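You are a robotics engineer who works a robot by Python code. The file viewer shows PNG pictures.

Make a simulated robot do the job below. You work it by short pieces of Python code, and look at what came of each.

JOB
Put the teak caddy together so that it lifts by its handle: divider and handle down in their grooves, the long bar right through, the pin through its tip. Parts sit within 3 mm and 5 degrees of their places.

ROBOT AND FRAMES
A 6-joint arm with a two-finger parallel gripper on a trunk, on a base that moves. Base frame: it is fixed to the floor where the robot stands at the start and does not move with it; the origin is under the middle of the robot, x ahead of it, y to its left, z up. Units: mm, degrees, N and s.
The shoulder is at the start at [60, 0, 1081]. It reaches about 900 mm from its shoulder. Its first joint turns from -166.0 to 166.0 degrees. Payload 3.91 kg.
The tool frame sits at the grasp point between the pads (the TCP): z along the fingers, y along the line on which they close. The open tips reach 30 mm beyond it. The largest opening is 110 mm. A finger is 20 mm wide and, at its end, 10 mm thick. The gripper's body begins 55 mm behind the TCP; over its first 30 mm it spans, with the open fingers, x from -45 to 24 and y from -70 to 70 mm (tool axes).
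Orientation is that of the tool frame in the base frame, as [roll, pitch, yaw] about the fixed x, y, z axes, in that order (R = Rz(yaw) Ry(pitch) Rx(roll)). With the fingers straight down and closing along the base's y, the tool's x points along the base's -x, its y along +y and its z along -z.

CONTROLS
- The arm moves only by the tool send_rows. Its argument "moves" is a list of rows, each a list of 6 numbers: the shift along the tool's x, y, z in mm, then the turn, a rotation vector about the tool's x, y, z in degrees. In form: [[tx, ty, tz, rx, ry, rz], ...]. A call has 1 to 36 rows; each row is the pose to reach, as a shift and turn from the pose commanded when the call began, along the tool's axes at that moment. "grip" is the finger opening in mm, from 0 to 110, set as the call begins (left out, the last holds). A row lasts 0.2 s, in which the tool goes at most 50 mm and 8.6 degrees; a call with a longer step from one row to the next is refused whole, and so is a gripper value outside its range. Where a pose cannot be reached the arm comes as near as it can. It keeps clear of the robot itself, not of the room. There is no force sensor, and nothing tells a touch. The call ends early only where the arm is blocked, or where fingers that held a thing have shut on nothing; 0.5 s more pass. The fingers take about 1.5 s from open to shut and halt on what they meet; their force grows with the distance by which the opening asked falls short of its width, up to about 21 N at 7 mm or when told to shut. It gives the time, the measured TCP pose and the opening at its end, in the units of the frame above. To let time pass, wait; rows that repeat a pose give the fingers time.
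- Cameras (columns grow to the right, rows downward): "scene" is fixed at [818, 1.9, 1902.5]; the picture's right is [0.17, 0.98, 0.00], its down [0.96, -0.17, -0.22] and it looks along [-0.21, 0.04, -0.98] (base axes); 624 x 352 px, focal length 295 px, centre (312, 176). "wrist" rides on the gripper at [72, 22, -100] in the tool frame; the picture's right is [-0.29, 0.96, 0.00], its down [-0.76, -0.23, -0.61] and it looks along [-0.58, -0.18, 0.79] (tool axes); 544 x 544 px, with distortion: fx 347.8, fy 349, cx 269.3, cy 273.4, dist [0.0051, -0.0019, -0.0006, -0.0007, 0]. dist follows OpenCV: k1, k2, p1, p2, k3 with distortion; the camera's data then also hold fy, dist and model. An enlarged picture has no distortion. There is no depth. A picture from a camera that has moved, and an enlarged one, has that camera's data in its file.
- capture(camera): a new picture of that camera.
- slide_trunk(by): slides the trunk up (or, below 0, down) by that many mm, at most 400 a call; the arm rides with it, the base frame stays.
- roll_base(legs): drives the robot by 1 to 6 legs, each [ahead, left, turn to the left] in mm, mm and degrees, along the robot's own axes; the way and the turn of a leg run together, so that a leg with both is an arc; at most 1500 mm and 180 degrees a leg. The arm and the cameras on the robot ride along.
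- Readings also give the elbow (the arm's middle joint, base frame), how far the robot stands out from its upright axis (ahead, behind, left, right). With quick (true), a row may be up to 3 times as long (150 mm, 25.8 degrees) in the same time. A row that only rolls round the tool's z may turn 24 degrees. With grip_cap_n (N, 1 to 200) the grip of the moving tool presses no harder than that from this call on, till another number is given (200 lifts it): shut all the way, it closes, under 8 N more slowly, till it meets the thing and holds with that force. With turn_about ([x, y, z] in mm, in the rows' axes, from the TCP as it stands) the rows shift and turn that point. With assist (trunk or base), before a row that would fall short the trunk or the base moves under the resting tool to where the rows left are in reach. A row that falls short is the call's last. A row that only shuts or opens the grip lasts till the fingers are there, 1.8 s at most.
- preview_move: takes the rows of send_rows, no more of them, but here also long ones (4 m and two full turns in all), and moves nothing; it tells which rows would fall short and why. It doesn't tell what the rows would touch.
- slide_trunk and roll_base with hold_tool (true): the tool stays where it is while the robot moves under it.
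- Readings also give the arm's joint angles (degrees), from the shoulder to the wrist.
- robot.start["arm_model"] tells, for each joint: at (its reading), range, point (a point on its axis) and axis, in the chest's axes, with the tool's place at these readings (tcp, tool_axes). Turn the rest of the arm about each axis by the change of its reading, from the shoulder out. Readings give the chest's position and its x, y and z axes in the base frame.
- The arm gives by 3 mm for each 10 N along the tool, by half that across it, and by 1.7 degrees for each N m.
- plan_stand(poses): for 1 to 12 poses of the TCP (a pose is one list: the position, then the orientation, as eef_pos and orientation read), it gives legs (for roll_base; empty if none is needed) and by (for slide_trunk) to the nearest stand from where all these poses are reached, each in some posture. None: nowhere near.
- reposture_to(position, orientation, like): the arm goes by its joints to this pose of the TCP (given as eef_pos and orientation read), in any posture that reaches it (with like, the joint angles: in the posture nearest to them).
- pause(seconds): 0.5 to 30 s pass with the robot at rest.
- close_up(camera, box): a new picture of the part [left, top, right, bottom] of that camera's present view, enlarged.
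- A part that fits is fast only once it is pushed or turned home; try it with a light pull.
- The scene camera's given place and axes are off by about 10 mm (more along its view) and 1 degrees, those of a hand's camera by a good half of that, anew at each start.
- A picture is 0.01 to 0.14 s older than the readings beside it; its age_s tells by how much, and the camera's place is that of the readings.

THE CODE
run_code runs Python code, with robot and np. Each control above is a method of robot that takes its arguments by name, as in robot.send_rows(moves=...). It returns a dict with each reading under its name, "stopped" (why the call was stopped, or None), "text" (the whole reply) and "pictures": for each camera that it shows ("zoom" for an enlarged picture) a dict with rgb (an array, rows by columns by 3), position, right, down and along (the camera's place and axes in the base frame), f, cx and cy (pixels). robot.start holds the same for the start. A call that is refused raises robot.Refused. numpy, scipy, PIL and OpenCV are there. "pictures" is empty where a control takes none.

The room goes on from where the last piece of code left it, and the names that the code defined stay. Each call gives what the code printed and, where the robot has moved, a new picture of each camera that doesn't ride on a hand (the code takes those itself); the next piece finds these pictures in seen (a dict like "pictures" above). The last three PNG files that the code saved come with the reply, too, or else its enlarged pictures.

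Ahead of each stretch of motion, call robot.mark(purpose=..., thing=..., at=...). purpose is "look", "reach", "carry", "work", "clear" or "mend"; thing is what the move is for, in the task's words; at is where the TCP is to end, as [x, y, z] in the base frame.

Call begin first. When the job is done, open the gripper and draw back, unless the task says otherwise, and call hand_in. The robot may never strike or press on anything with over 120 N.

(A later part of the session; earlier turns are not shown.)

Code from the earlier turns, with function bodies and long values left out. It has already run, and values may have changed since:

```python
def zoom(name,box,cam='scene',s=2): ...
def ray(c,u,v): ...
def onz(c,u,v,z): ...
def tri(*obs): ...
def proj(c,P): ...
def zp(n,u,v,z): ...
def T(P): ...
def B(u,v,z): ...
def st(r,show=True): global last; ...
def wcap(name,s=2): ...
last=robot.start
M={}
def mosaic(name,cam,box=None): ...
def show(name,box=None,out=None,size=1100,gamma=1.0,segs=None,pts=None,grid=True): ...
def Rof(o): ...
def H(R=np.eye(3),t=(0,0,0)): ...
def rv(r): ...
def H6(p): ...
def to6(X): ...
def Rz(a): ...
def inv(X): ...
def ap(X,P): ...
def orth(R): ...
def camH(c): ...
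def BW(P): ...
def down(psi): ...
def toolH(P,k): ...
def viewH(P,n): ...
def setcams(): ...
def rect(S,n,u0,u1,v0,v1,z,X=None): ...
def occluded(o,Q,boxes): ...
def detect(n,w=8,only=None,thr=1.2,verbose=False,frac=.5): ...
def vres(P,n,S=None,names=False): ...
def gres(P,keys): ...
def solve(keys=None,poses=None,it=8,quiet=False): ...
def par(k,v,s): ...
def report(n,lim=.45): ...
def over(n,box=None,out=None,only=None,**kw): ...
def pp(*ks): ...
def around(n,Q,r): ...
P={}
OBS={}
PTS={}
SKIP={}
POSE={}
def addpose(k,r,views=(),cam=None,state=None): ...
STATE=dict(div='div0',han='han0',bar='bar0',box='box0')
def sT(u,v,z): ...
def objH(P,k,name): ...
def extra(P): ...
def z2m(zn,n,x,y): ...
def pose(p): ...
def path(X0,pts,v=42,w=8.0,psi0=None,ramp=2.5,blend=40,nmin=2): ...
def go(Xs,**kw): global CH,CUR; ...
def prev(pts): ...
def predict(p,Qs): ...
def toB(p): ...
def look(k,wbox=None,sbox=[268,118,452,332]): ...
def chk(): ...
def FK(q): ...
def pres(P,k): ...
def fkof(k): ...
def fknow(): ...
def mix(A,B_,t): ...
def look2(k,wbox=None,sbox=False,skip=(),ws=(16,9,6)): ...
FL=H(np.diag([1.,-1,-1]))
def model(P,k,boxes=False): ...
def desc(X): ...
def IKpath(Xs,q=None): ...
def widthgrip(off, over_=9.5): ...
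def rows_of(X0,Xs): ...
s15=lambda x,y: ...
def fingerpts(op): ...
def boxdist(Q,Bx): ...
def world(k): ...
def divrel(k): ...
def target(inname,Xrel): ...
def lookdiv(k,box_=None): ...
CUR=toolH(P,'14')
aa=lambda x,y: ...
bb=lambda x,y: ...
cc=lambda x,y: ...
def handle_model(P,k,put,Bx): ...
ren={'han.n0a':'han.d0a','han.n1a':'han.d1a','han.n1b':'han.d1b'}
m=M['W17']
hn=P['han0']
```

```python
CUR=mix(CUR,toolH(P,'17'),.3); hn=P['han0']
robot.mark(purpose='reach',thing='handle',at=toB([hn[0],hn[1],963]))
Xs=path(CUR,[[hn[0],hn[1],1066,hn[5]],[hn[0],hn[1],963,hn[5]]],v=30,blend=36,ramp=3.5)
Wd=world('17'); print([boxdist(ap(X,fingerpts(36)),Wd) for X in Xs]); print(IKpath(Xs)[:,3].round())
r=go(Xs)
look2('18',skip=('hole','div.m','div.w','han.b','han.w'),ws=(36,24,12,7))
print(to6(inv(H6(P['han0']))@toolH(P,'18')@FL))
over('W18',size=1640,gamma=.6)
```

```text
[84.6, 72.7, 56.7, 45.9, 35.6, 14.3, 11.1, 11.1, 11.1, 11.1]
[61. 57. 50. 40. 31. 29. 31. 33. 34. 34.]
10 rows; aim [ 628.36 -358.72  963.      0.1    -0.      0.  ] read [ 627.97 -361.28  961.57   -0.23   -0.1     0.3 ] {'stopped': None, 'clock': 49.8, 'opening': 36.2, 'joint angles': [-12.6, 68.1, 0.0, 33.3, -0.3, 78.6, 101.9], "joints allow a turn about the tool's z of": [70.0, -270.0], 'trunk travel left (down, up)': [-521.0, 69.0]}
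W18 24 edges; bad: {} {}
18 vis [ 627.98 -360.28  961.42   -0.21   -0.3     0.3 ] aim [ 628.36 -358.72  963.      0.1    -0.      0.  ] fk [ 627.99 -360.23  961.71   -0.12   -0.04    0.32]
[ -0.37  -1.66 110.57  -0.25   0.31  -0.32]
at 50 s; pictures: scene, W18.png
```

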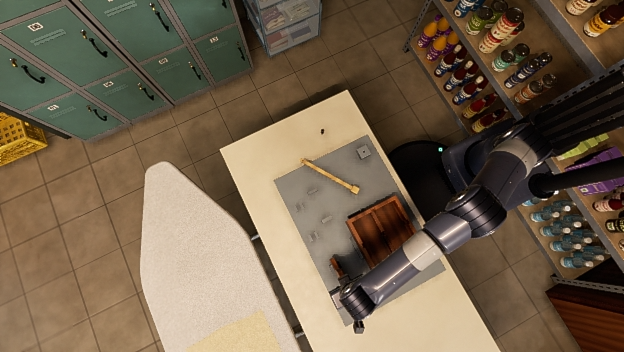

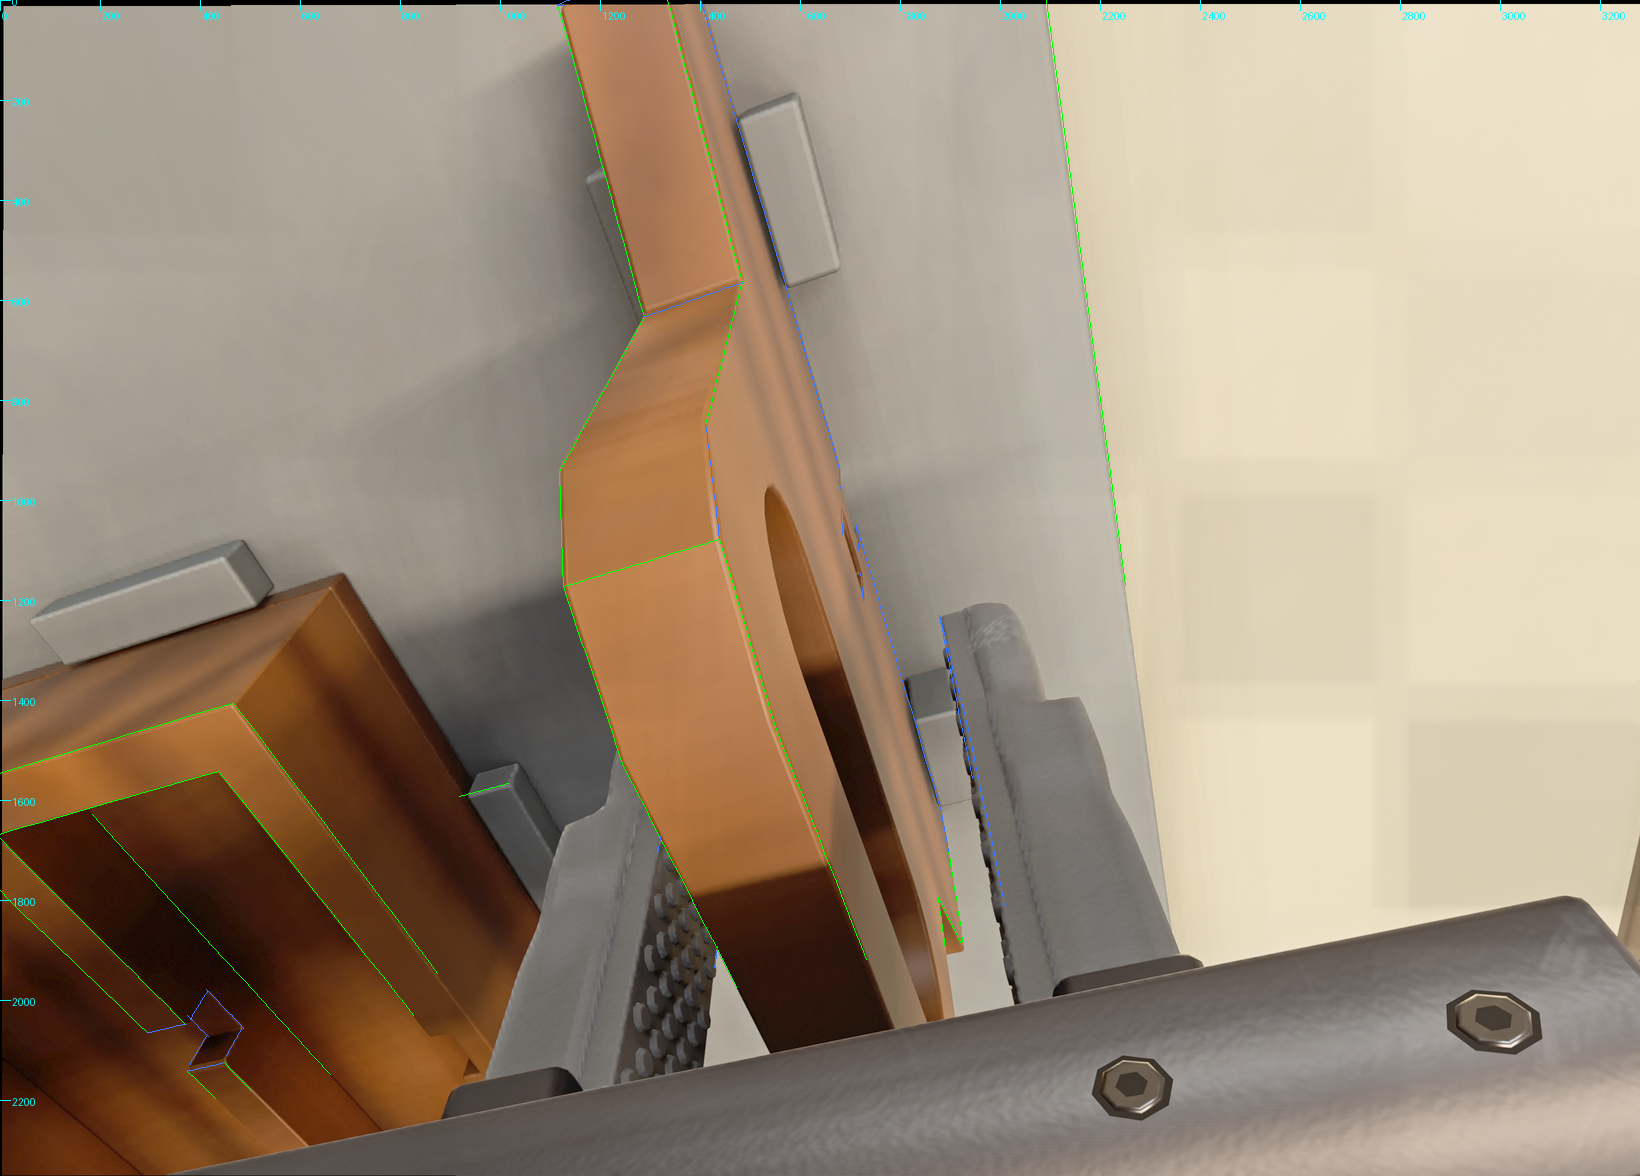

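```python
CUR=mix(CUR,toolH(P,'18'),.5); c=desc(CUR); X=pose([hn[0],hn[1],c[2],c[3],c[4],c[5]])
r=go([X,X,X],grip=0); Xf=toolH(P,'18')@inv(fkof('18'))@FK(last['joint angles']); print('fk',desc(Xf))
assert 10<r['opening']<15
g=to6(inv(Xf@FL)@H6(P['han0'])); print(g); par('inhan',[g[0],0,g[2],0,g[4],0],[2,.7,1,.3,.5,.3]); STATE['han']='inhan'
b=P['box0']; robot.mark(purpose='carry',thing='handle',at=toB([b[0],b[1],970]))
r=go(path(CUR,[[hn[0],hn[1],c[2]+42,c[3]]],v=13,ramp=2.5))
look('19',sbox=False); POSE['19']['H0']=toolH(P,'18')@inv(fkof('18'))@fkof('19'); setcams(); over('W19',size=1230,gamma=.6)
```

```text
3 rows; aim [ 628.36 -358.72  962.21   -0.05   -0.15    0.15] read [ 628.69 -360.36  960.67    0.27   -0.      0.4 ] {'stopped': None, 'clock': 50.9, 'opening': 13.9, 'joint angles': [-12.7, 67.9, 0.0, 33.7, -0.4, 78.4, 101.6], "joints allow a turn about the tool's z of": [70.0, -270.0], 'trunk travel left (down, up)': [-521.0, 69.0]}
fk [ 628.56 -359.24  961.42    0.21   -0.32    0.4 ]
[   0.57    1.12 -110.57    0.27   -0.4    -0.1 ]
6 rows; aim [ 628.36 -358.72 1004.21   -0.05    0.     -0.  ] read [ 629.28 -359.5  1002.97    0.37    0.6     0.2 ] {'stopped': None, 'clock': 52.4, 'opening': 13.9, 'joint angles': [-12.7, 65.6, 0.0, 30.8, -0.1, 84.0, 101.5], "joints allow a turn about the tool's z of": [70.0, -270.0], 'trunk travel left (down, up)': [-521.0, 69.0]}
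at 52 s; pictures: scene, W19.png
```

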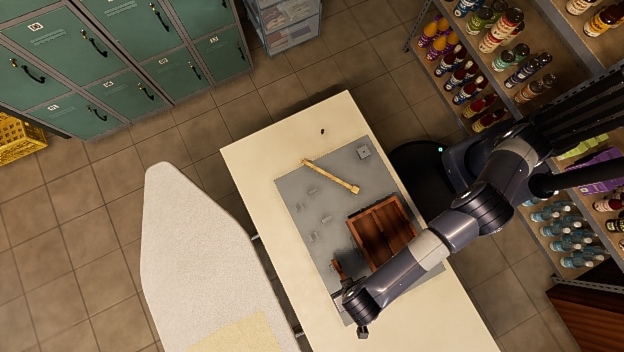

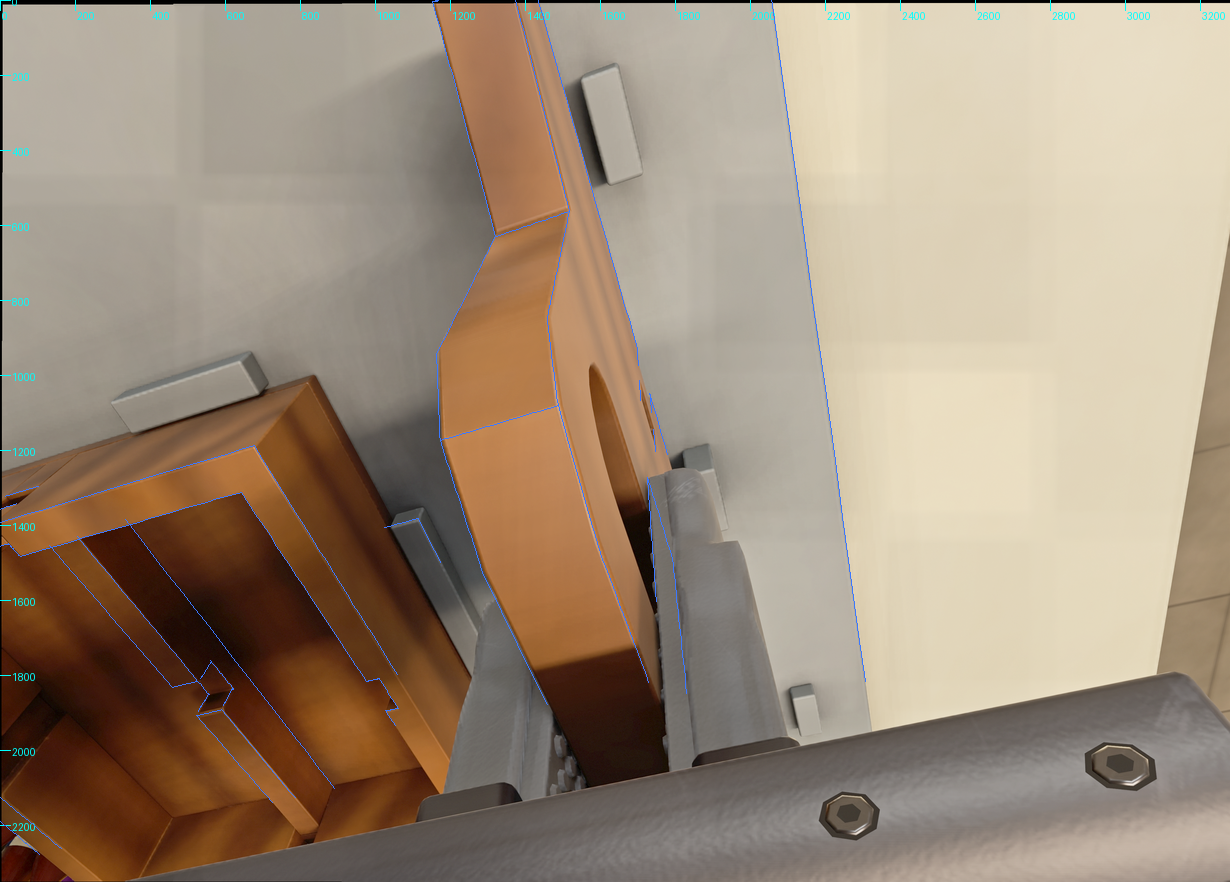

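```python
SKIP['W19']=('f.t','f.n1','f.f','hole','div.n','div.f','div.m','div.w','han.w')
for w in(12,7): detect('W19',w); solve(['tool19','inhan'],['19'],quiet=True)
solve(); pp('inhan','hand'); report('W19',.3); report('W18',.3); print(desc(toolH(P,'19')))
CUR=mix(CUR,toolH(P,'19'),.3); hb=P['boxd'][3]
t_=desc(target('inhan',H(Rz(90),[0,0,hb+4.5]))); print(t_); c=desc(CUR)
Xs=path(CUR,[[c[0]-6,c[1]+14,1042,7],[t_[0],t_[1],1042,*t_[3:]],list(t_)],v=30,w=7.5,blend=[25,14],ramp=4)
L=P['hand'][0]; low=np.array([[x,y,0] for x in np.linspace(-L,L,37) for y in(-6.8,6.8)]); Wb=[b_ for b_ in world('17') if not np.allclose(b_[0],H6(P['han0']))]
print([boxdist(ap(X@FL@H6(P['inhan']),low),Wb) for X in Xs])
r=go(Xs)
def rel(k,o,pts):
    X=inv(objH(P,k,'box'))@objH(P,k,o); print('tool',desc(toolH(P,k)),'aim',desc(CUR),'\n',ap(X,pts))
def lookhan(k,keys=()):
    look(k,sbox=[335,196,439,254]); SKIP['W'+k]=SKIP['W19']+('mat',); SKIP['S'+k]=('div.n','div.m','div.v','div.w','mat')
    POSE[k]['H0']=fknow(); setcams()
    for w in(24,12,7): detect('W'+k,w); solve(['tool'+k,*keys],[k],quiet=True)
    detect('S'+k,2,only=('han.s0','han.v0','han.x30','han.n0')); solve(['tool'+k,*keys],[k],quiet=True); report('W'+k,.3); report('S'+k,.35); rel(k,'han',[[-L,0,0],[L,0,0],[0,0,142]])
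lookhan('20')
over('W20',size=1640,gamma=.7); over('S20',around('S20',[548,-240,915],70),'b',size=980,gamma=.8)
```

```text
solve n 1840 median|r| 0.37 rms 0.71
inhan [   1.25   -0.15 -110.03    0.07   -0.67   -0.08] +- [0.33 0.11 0.6  0.07 0.17 0.09]
hand [ 89.01   6.82  48.23 141.99  35.58  55.48] +- [0.11 0.03 0.4  0.39 0.24 0.13]
W19 32 edges; bad: {'st1.u1': [-0.86, -0.85], 'box.ov0b': [0.56, 0.59]} {}
W18 24 edges; bad: {} {}
[ 629.8  -358.59 1003.64    0.31    0.41    0.21]
[ 547.97 -159.03 1021.15   90.12   -0.67   -0.08]
[48.3, 60.1, 74.1, 61.2, 41.7, 27.4, 25.7, 25.4, 25.2, 25.1, 25.1, 25.1, 25.2, 25.2, 19.7, 8.8, 4.5]
17 rows; aim [ 547.97 -159.03 1021.15   90.12   -0.67   -0.08] read [ 547.15 -158.38 1019.52   90.07   -0.4    -0.1 ] {'stopped': None, 'clock': 56.2, 'opening': 13.9, 'joint angles': [-7.5, 31.4, 0.0, 89.9, 0.0, 58.3, 6.6], "joints allow a turn about the tool's z of": [160.0, -170.0], 'trunk travel left (down, up)': [-521.0, 69.0]}
W20 42 edges; bad: {'r1.v0': [-0.31, 0.21], 'box.ou1a': [-0.33, -0.23], 'box.ov1a': [-0.32, -0.36], 'div.e0': [0.68, 0.69], 'div.s0a': [-0.41, -0.53], 'div.s0b': [0.29, 0.43], 'div.e1': [0.63, 0.62], 'han.t1a': [0.3, 0.3], 'bar.t1': [-1.0, -0.85]} {}
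S20 7 edges; bad: {'han.n0a': [-0.71, -0.24], 'han.n0b': [-0.04, -0.35]} {}
tool [ 547.78 -158.34 1020.53   89.99   -0.4    -0.03] aim [ 547.97 -159.03 1021.15   90.12   -0.67   -0.08] 
 [[ -0.5  -87.79  59.47]
 [ -0.07  90.22  60.32]
 [ -0.16   0.53 201.89]]
at 56 s; pictures: scene, W20.png, b.png
```

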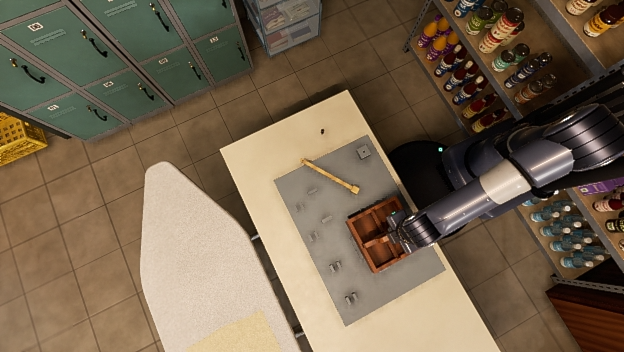

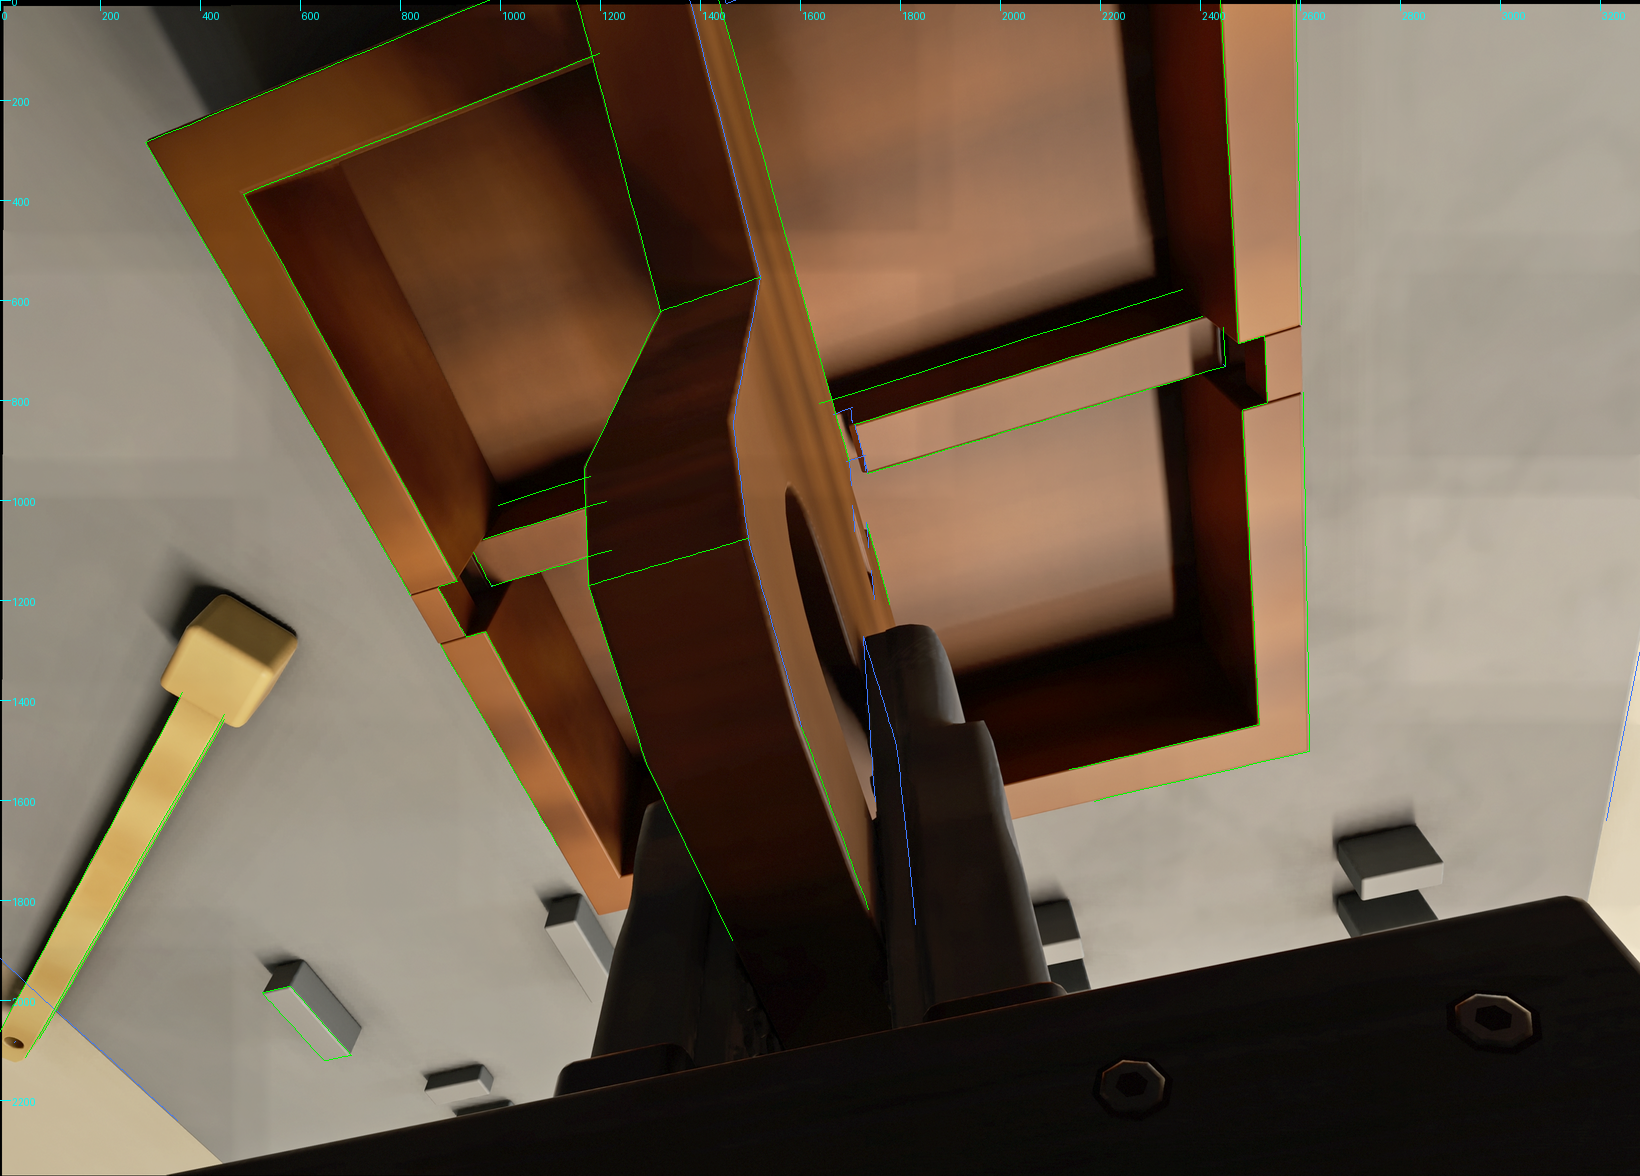

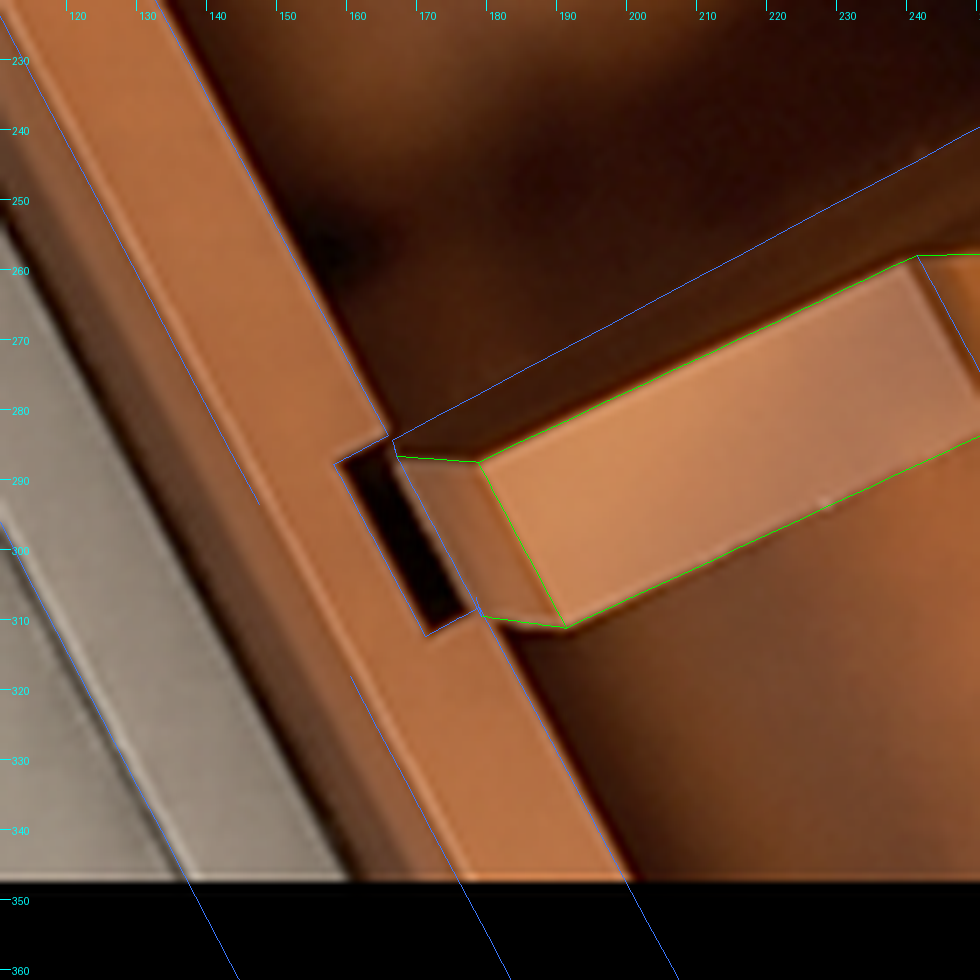

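```python
par('box1',P['box0'],[2,2,.01,.01,.01,1]); STATE['box']='box1'
for k in('16','17','18','19','20'): POSE[k]['state']['box']='box1'
BOXS=('box.ou0','box.iu0','box.ov0','box.iv0','box.gu0','box.bu0','box.gv0','box.bv0')
detect('S20',3,only=BOXS); detect('S16',3,only=BOXS); solve(); detect('S20',2,only=BOXS); detect('W20',6); solve()
pp('box0','box1','inhan','div3','ext','boxd'); report('W20',.3); report('S20',.35); report('W19',.3); report('W17',.3); rel('20','han',[[-L,0,0],[L,0,0],[0,0,142]])
over('S20',around('S20',[548,-240,915],50),'b',size=1000,gamma=.8)
```

```text
solve n 2014 median|r| 0.35 rms 0.73
solve n 2014 median|r| 0.35 rms 0.72
box0 [ 548.23 -159.16  850.6     0.      0.      0.03] +- [0.22 0.13 0.01 0.01 0.01 0.02]
box1 [ 548.21 -158.74  850.6    -0.     -0.      0.01] +- [0.22 0.13 0.01 0.01 0.01 0.02]
inhan [   0.78   -0.12 -110.13    0.01   -0.58   -0.06] +- [0.23 0.08 0.44 0.05 0.12 0.06]
div3 [ 547.34 -158.27  858.9     0.16   -0.43  179.95] +- [0.23 0.14 0.17 0.12 0.22 0.04]
ext [-2.11 -2.   -8.53 -0.22 -0.27 -0.01] +- [0.09 0.11 0.2  0.03 0.03 0.03]
boxd [96.83 96.76 11.76 55.84  6.58  7.45  6.88  6.83] +- [0.06 0.06 0.02 0.16 0.03 0.03 0.04 0.04]
W20 42 edges; bad: {'div.s0a': [-0.29, -0.45], 'div.s0b': [0.38, 0.48], 'bar.t1': [-0.79, -0.73]} {}
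S20 21 edges; bad: {'han.n0a': [-0.63, -0.05]} {}
W19 32 edges; bad: {'st1.u1': [-0.87, -0.86], 'box.ov0b': [0.54, 0.55]} {}
W17 56 edges; bad: {'han.d0a': [0.35, 0.08]} {('xhan.n1b', 0): [-0.42, -0.1]}
tool [ 547.73 -158.   1020.38   90.02   -0.42   -0.03] aim [ 547.97 -159.03 1021.15   90.12   -0.67   -0.08] 
 [[ -0.38 -88.29  59.38]
 [ -0.24  89.72  59.9 ]
 [ -0.35   0.3  201.64]]
at 56 s; pictures: b.png
```

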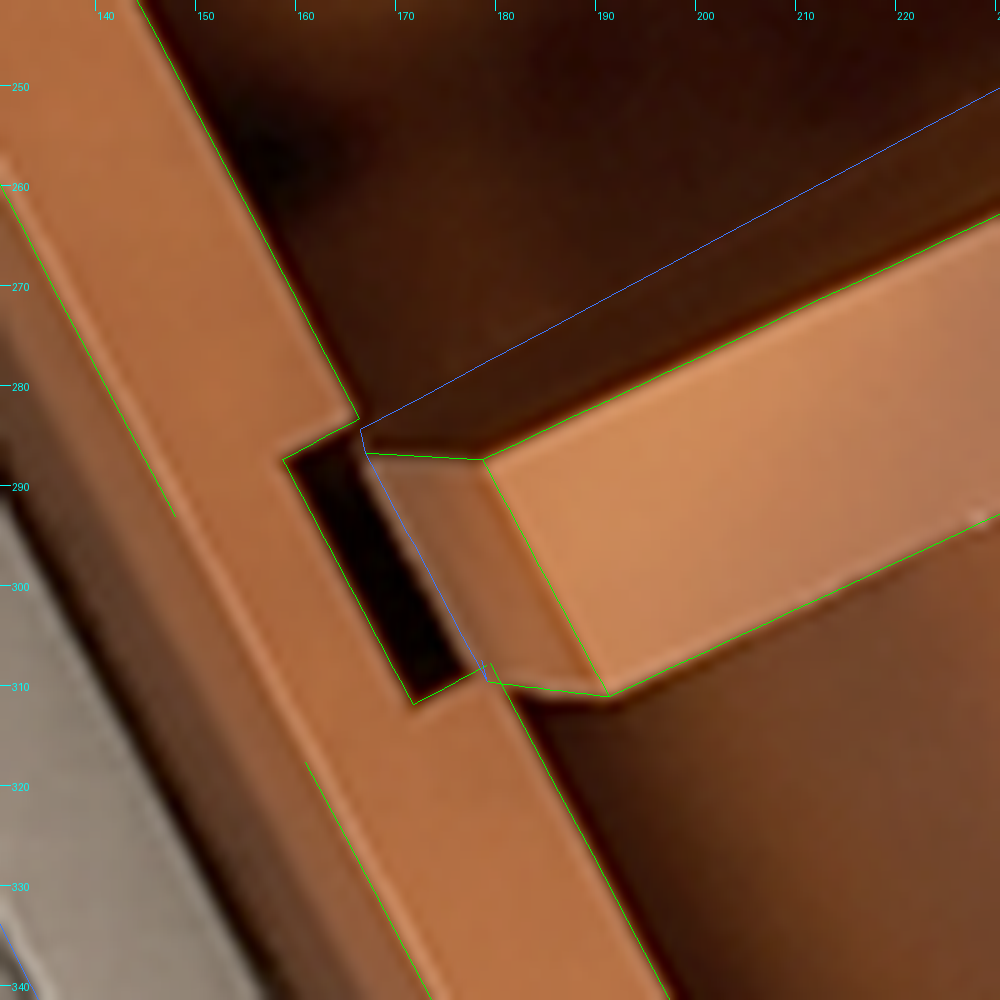

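```python
c=desc(CUR)
r=go([pose([c[0]+.15,c[1]-.1,c[2]-dz,*c[3:]]) for dz in(1.5,4,7,9)])
lookhan('21',keys=('inhan',))
over('S21',around('S21',[548,-240,915],50),'b',size=900,gamma=.8)
```

```text
4 rows; aim [ 548.12 -159.13 1012.15   90.12   -0.67   -0.08] read [ 546.89 -157.65 1011.36   90.07   -0.4    -0.1 ] {'stopped': None, 'clock': 57.3, 'opening': 13.9, 'joint angles': [-7.6, 32.3, 0.0, 90.2, 0.0, 57.0, 6.7], "joints allow a turn about the tool's z of": [160.0, -180.0], 'trunk travel left (down, up)': [-521.0, 69.0]}
W21 44 edges; bad: {'div.s0a': [-0.26, -0.43], 'div.s0b': [0.39, 0.48], 'bar.t1': [-0.88, -0.83]} {}
S21 7 edges; bad: {} {}
tool [ 548.3  -158.6  1011.27   90.     -0.41   -0.03] aim [ 548.12 -159.13 1012.15   90.12   -0.67   -0.08] 
 [[  0.33 -88.88  49.71]
 [  0.21  89.13  50.41]
 [  0.02  -0.44 192.06]]
at 57 s; pictures: scene, b.png
```

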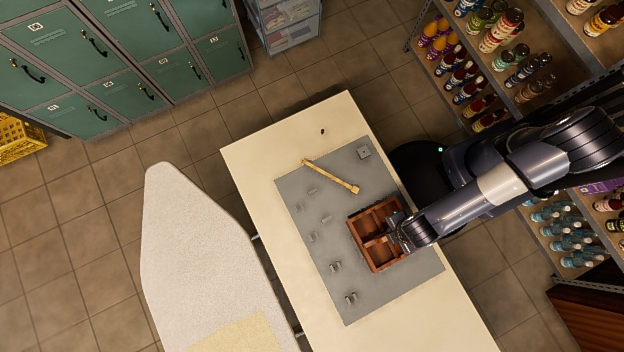

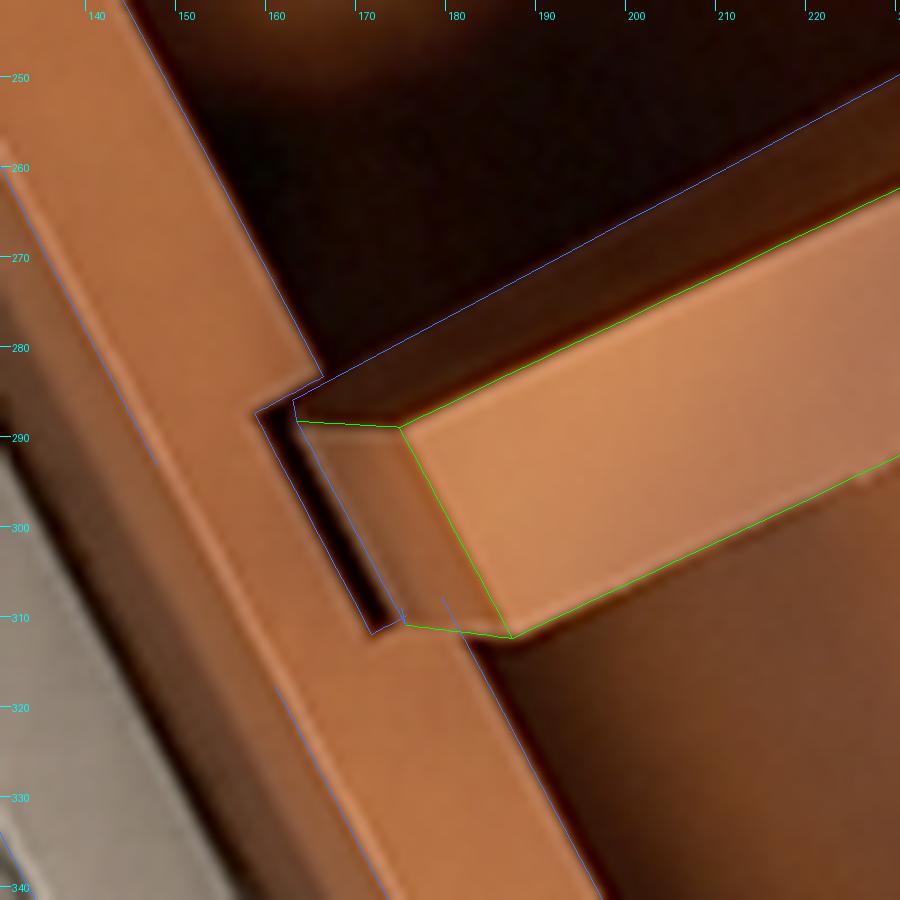

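```python
c=desc(CUR)
r=go(path(CUR,[[c[0]-.5,c[1]+.3,c[2]-14,c[3],c[4]+.1,c[5]],[c[0]-.5,c[1]+.3,c[2]-44,c[3],c[4]+.1,c[5]]],v=6.5,ramp=2.5,blend=3))
lookhan('22',keys=('inhan','div3')); pp('inhan','div3')
over('W22',size=1640,gamma=.7); over('S22',size=1248,gamma=.8)
```

```text
9 rows; aim [ 547.62 -158.83  968.15   90.12   -0.57   -0.07] read [ 547.61 -157.68  968.56   89.97   -0.4    -0.2 ] {'stopped': None, 'clock': 59.3, 'opening': 13.9, 'joint angles': [-7.5, 36.7, 0.0, 92.4, 0.1, 50.5, 6.6], "joints allow a turn about the tool's z of": [160.0, -180.0], 'trunk travel left (down, up)': [-521.0, 69.0]}
W22 40 edges; bad: {'box.gv1a': [-0.45, -0.25], 'div.s0a': [-0.33, -0.54], 'div.s0b': [0.32, 0.37]} {}
S22 5 edges; bad: {'han.n0a': [-0.57, -0.09]} {}
tool [ 547.68 -157.54  968.75   89.96   -0.4    -0.03] aim [ 547.62 -158.83  968.15   90.12   -0.57   -0.07] 
 [[ -0.32 -87.84   6.61]
 [ -0.51  90.17   7.52]
 [ -0.72   0.44 149.06]]
inhan [   0.75   -0.06 -111.08   -0.1    -0.69    0.11] +- [0.19 0.07 0.35 0.05 0.11 0.05]
div3 [ 547.34 -158.33  858.81    0.14   -0.05  179.96] +- [0.13 0.12 0.22 0.47 0.27 0.13]
at 59 s; pictures: scene, W22.png, S22.png
```

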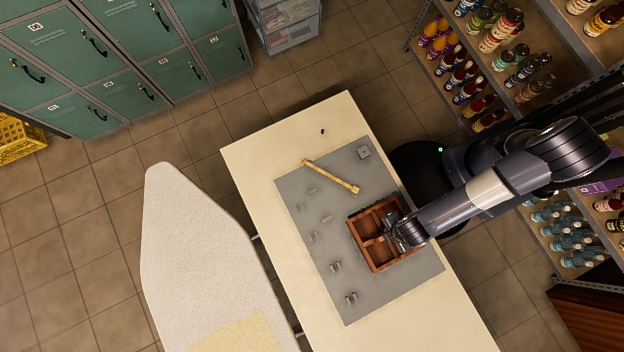

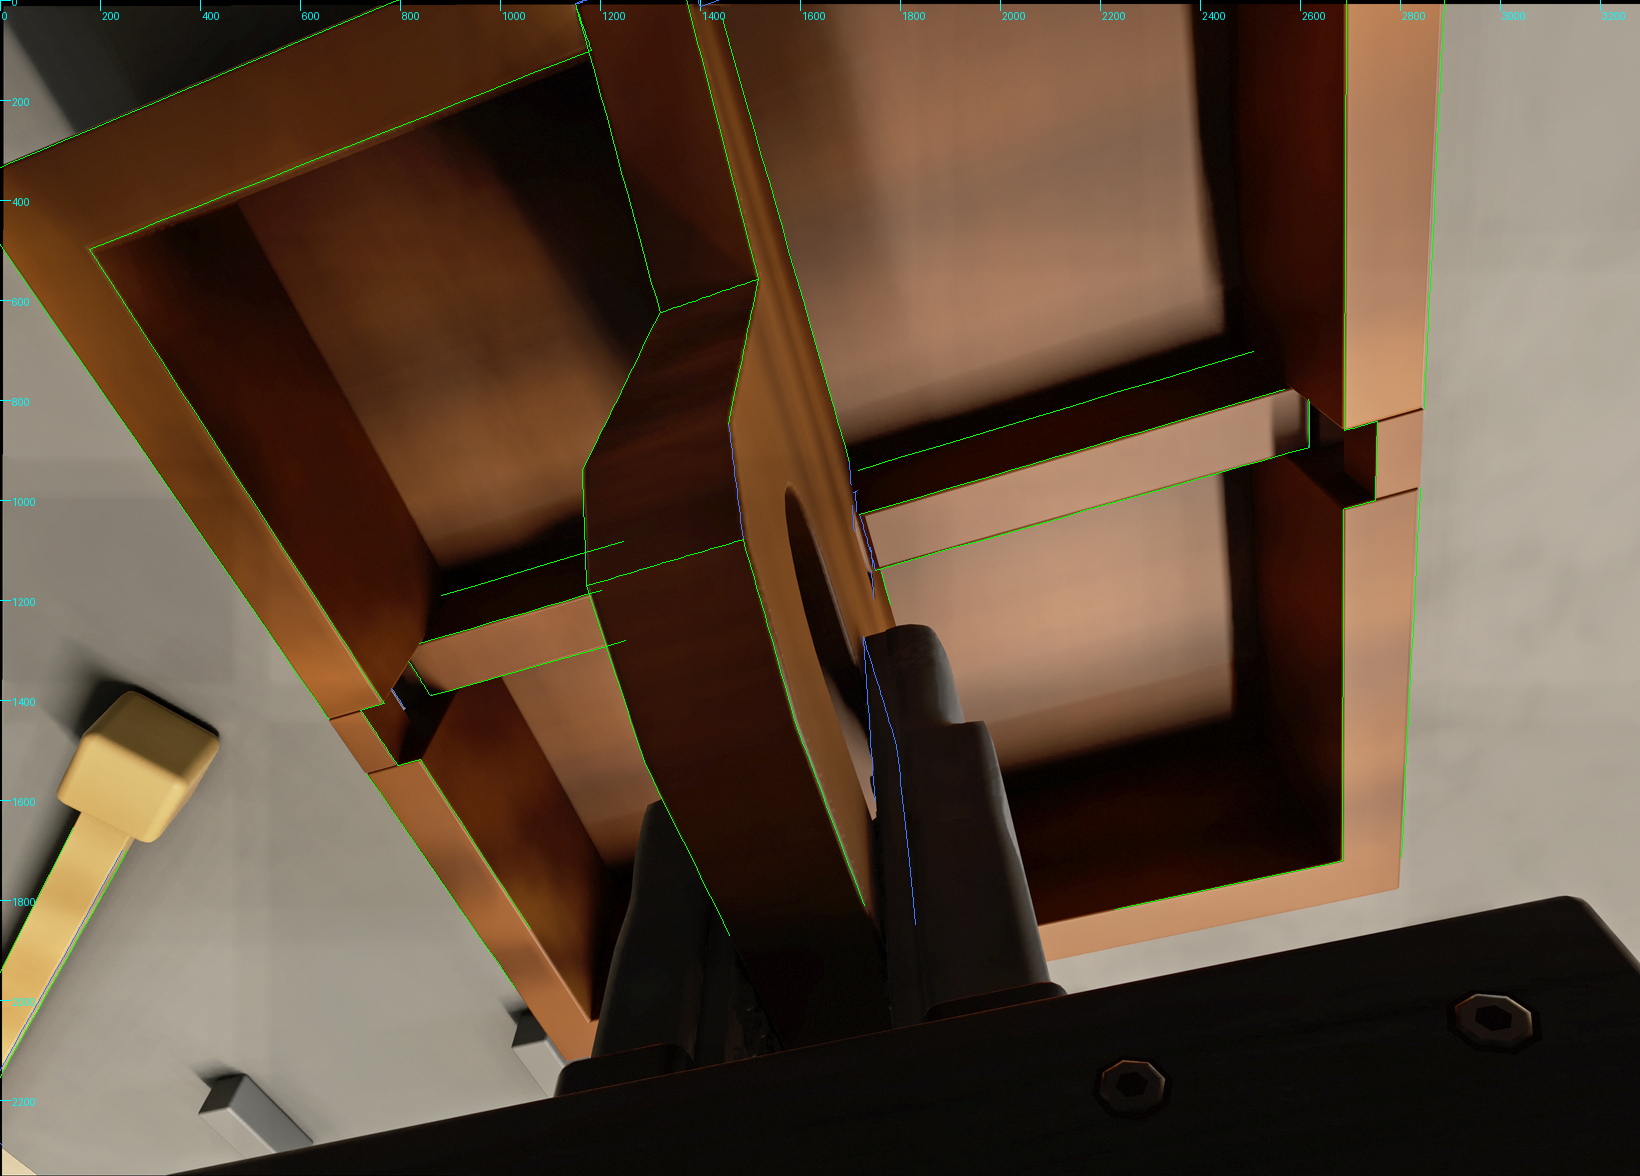

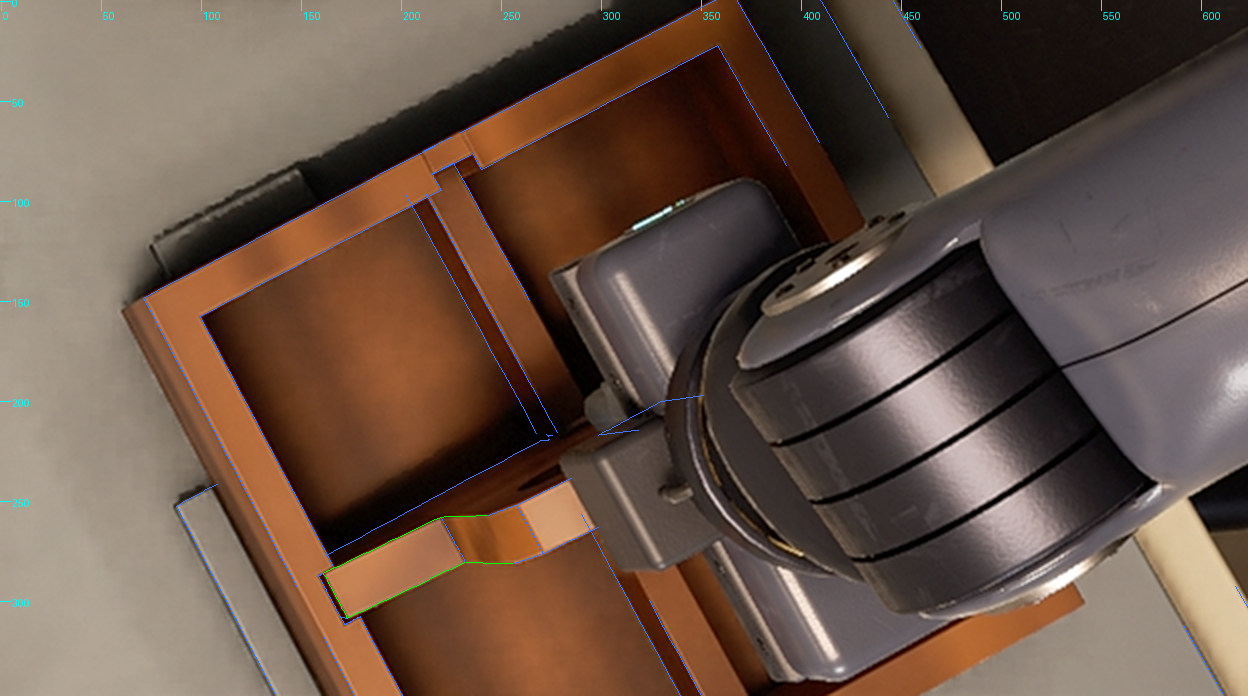

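```python
show('W2',[1620,1700,1780,1860],'a',size=960,gamma=.7); show('W3',[430,340,650,560],'b',size=1100,gamma=.9); show('W10',[1380,740,1560,920],'c',size=900,gamma=.9)
pp('bar0','bard')
```

```text
bar0 [ 357.17 -177.39  862.04    1.82    1.9  -147.13] +- [5.94 3.84 0.35 0.27 0.8  0.04]
bard [220.     5.99   4.63 205.17  24.    12.    12.  ] +- [10.    0.04  0.15  7.07  5.    3.    3.  ]
at 59 s; pictures: a.png, b.png, c.png
```

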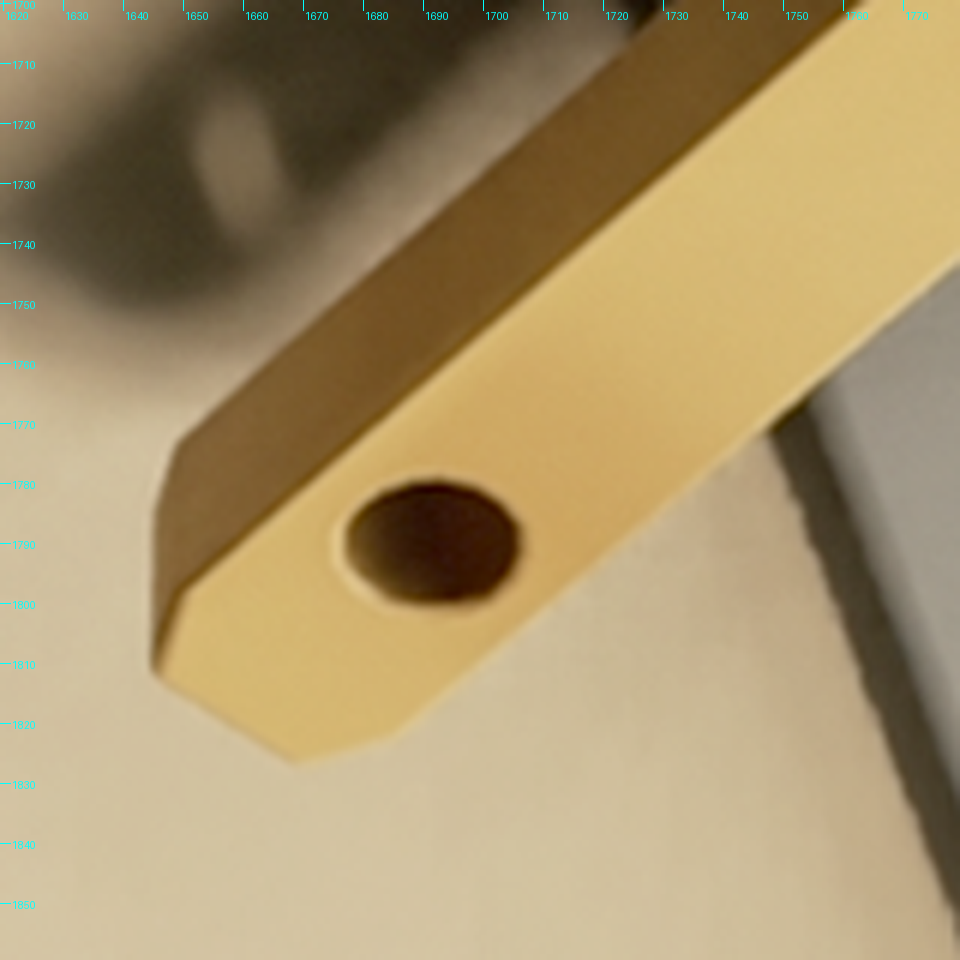

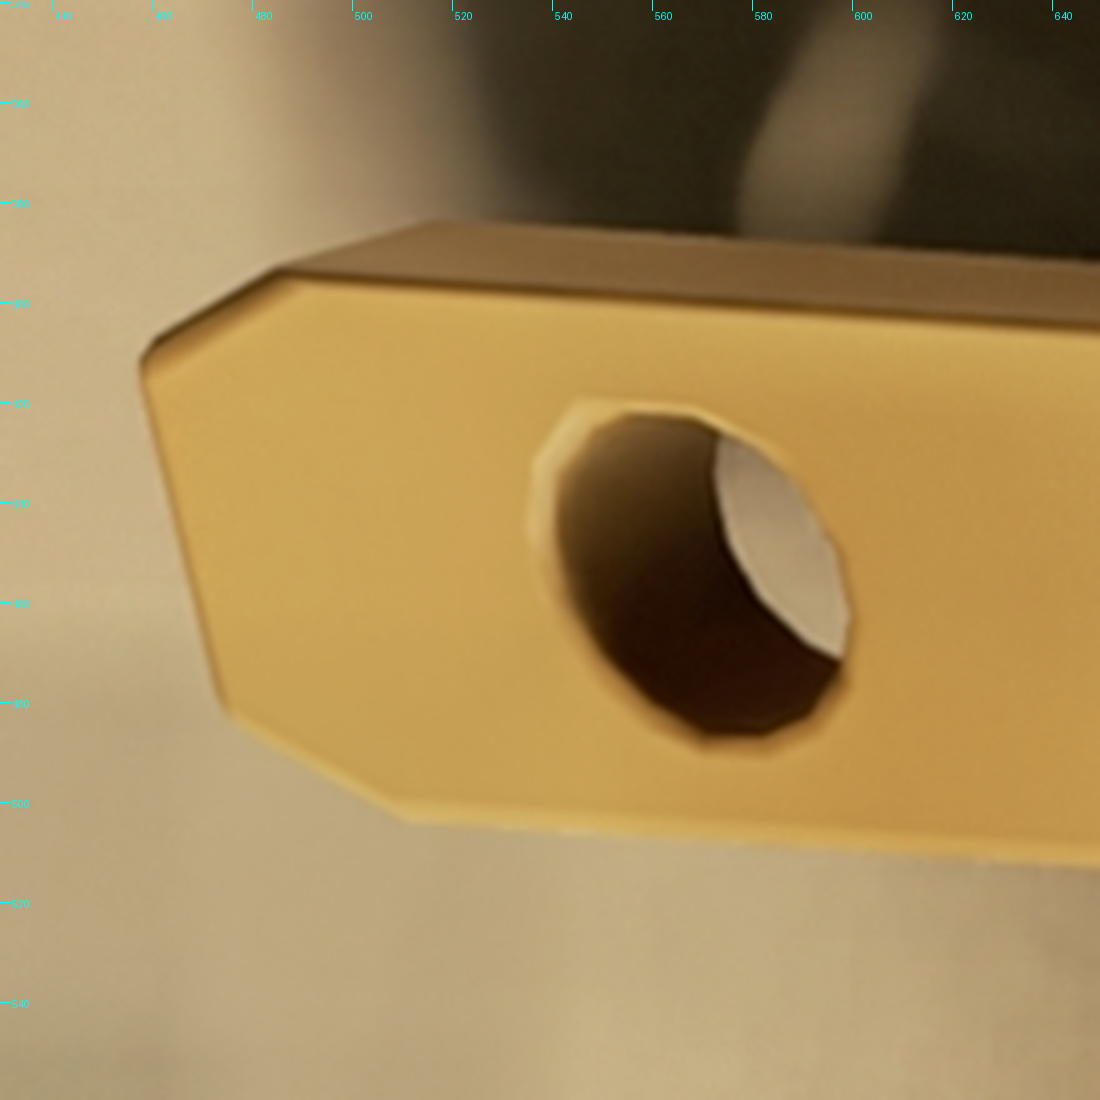

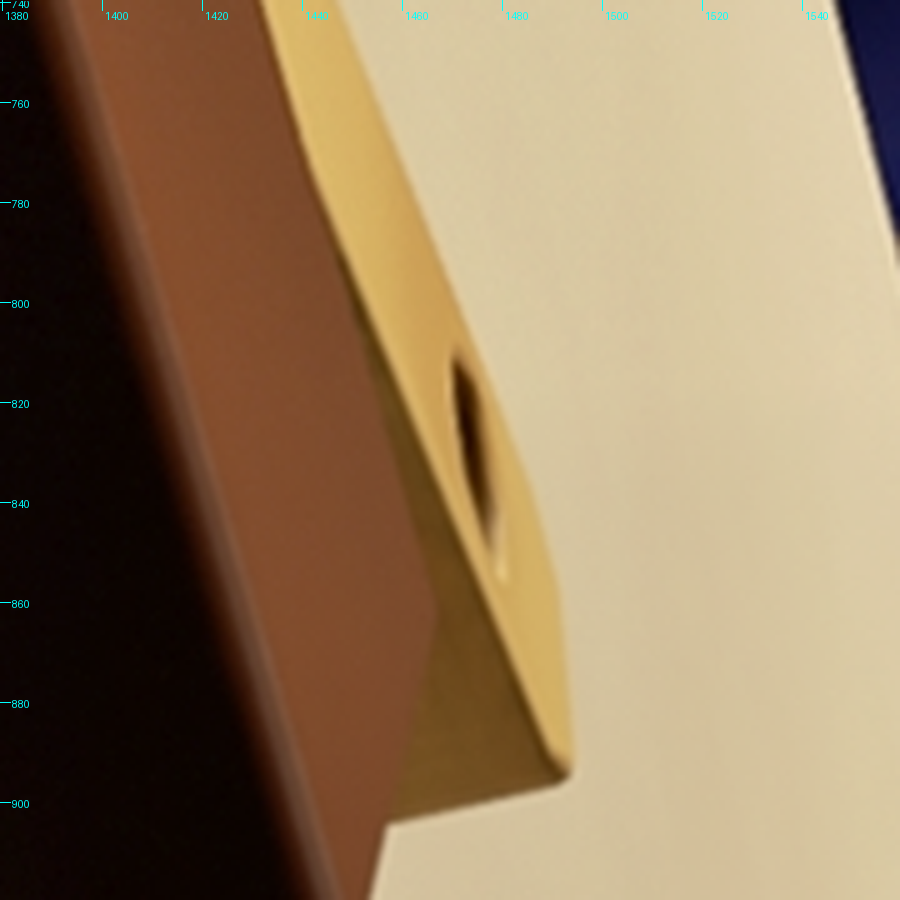

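```python
par('barx',[4,2.3],[2,1])
_model2=model
def model(P,k,boxes=False):
    S,Bx=_model2(P,k,True); X=objH(P,k,'bar'); L,a,b,ho,hl,ha,hb=P['bard']; cl,cw=P['barx']
    E={'bar.e':[[L,-a+cw,b],[L,a-cw,b]],'bar.c0':[[L-cl,-a,b],[L,-a+cw,b]],'bar.c1':[[L-cl,a,b],[L,a-cw,b]],'xbar.j':[[0,-a,b],[0,a,b]]}
    for n_,v in zip(E,ap(X,np.array(list(E.values()),float))): S[n_]=v
    rect(S,'xhead',-hl,0,-ha,ha,hb,X); rect(S,'xheadb',-hl,0,-ha,ha,-hb,X)
    return (S,Bx) if boxes else S
a6=lambda x,y:(1620+x/6-.5,1700+y/6-.5); b5=lambda x,y:(430+x/5-.5,340+y/5-.5)
PTS['W2']=[x for x in PTS['W2'] if not x[0].startswith('xbar')]+[('xbar.hole',0,a6(431,543),.2),('bar.e',0,a6(153,676),.3),('bar.e',1,a6(294,768),.3),('bar.c0',0,a6(182,594),.3)]
PTS['W3']=[('xbar.hole',0,b5(690,578),.15),('bar.e',0,b5(134,366),.2),('bar.e',1,b5(220,712),.2),('bar.c0',0,b5(285,272),.2),('bar.c1',0,b5(408,824),.2),('xbar.j',0,(2239,511),.3),('xbar.j',1,(2219,616),.3)]
PTS['W10']=[('xbar.hole',0,(1380+478/5-.5,740+462/5-.5),.3)]
solve(['bar0','bard','barx'],['2','3','10'],quiet=True)
for n in('W2','W3','W20','W21','W22'): detect(n,5,only=('bar.t','bar.b'))
for n in('W20','W21','W22'): OBS[n].pop('bar.t1',None)
solve(); pp('bar0','bard','barx','inhan','hole','boxd'); rel('22','han',[[-L,0,0],[L,0,0],[0,0,142]])
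X=H6(P['bar0']); print(ap(X,[[0,0,0],[P['bard'][0],0,0]]),desc(X@FL))
c=desc(CUR); robot.mark(purpose='clear',thing='handle',at=toB([c[0],c[1],1050]))
r=go([CUR],grip=46)
b=P['box1']; par('han1',[b[0],b[1],858.8,0,0,90],[1,1,1,.7,.7,.5]); STATE['han']='han1'
def bargrip(): return H6(P['bar0'])@H(t=[-14,0,21])@FL
Xg=bargrip(); g=desc(Xg); g[3]%=360; a=desc(Xg@H(t=[0,0,-36])); a[3]%=360
robot.mark(purpose='reach',thing='long bar',at=toB(g))
Xs=path(CUR,[[c[0],c[1],1062,90],[440,-162,1050,150],[a[0],a[1],a[2]+25,a[3]-6,a[4],a[5]],list(a)],v=36,w=8.1,blend=[28,50,18],ramp=3)
Wd=world('22'); print([boxdist(ap(X,fingerpts(46)),Wd) for X in Xs]); print(IKpath(Xs)[-1])
assert min(boxdist(ap(X,fingerpts(46)),Wd) for X in Xs)>12
r=go(Xs)
look2('23',skip=('hole','div.m','div.w','han.w'),ws=(36,24,12,7))
over('W23',size=1640,gamma=.7)
```

```text
solve n 2264 median|r| 0.36 rms 0.73
bar0 [ 356.55 -177.84  861.94    2.23    0.74 -147.15] +- [0.24 0.17 0.25 0.21 0.62 0.03]
bard [217.36   5.94   4.77 204.69  24.    12.    12.  ] +- [0.32 0.04 0.14 0.31 5.   3.   3.  ]
barx [4.22 2.21] +- [0.18 0.11]
inhan [   0.82   -0.11 -110.63   -0.05   -0.64    0.02] +- [0.19 0.07 0.39 0.04 0.09 0.05]
hole [31.59 43.06] +- [0.21 0.22]
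boxd [96.81 96.77 11.74 55.81  6.6   7.46  6.85  6.82] +- [0.06 0.06 0.02 0.16 0.02 0.03 0.04 0.04]
tool [ 547.69 -157.59  968.71   89.97   -0.4    -0.04] aim [ 547.62 -158.83  968.15   90.12   -0.57   -0.07] 
 [[ -0.37 -87.8    7.1 ]
 [ -0.31  90.21   7.85]
 [ -0.56   0.6  149.47]]
[[ 356.55 -177.84  861.94]
 [ 174.01 -295.65  855.3 ]] [ 356.55 -177.84  861.94 -147.16    1.     -1.44]
1 rows; aim [ 547.62 -158.83  968.15   90.12   -0.57   -0.07] read [ 547.06 -157.52  966.57   89.97   -0.4     0.  ] {'stopped': None, 'clock': 60.1, 'opening': 45.8, 'joint angles': [-7.5, 36.8, 0.0, 92.4, 0.0, 50.4, 6.6], "joints allow a turn about the tool's z of": [160.0, -180.0], 'trunk travel left (down, up)': [-521.0, 69.0]}
[16.1, 16.1, 16.3, 27.1, 29.2, 27.8, 29.4, 37.7, 49.2, 62.4, 76.7, 91.8, 82.0, 73.2, 65.8, 59.9, 52.9, 37.7, 24.2, 18.6]
[  15.83   46.26    0.     85.97    1.5    49.15 -140.55    0.  ]
20 rows; aim [ 366.87 -171.24  919.34 -147.16    1.     -1.44] read [ 366.08 -170.44  919.37 -147.02    1.45   -1.32] {'stopped': None, 'clock': 64.5, 'opening': 45.8, 'joint angles': [15.8, 46.3, 0.0, 85.8, 1.2, 49.6, -140.5], "joints allow a turn about the tool's z of": [310.0, -30.0], 'trunk travel left (down, up)': [-521.0, 69.0]}
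W23 12 edges; bad: {} {}
23 vis [ 366.12 -170.7   919.57 -147.      1.38   -1.28] aim [ 366.87 -171.24  919.34 -147.16    1.     -1.44] fk [ 366.45 -170.67  919.66 -146.98    1.38   -1.32]
at 65 s; pictures: scene, W23.png
```

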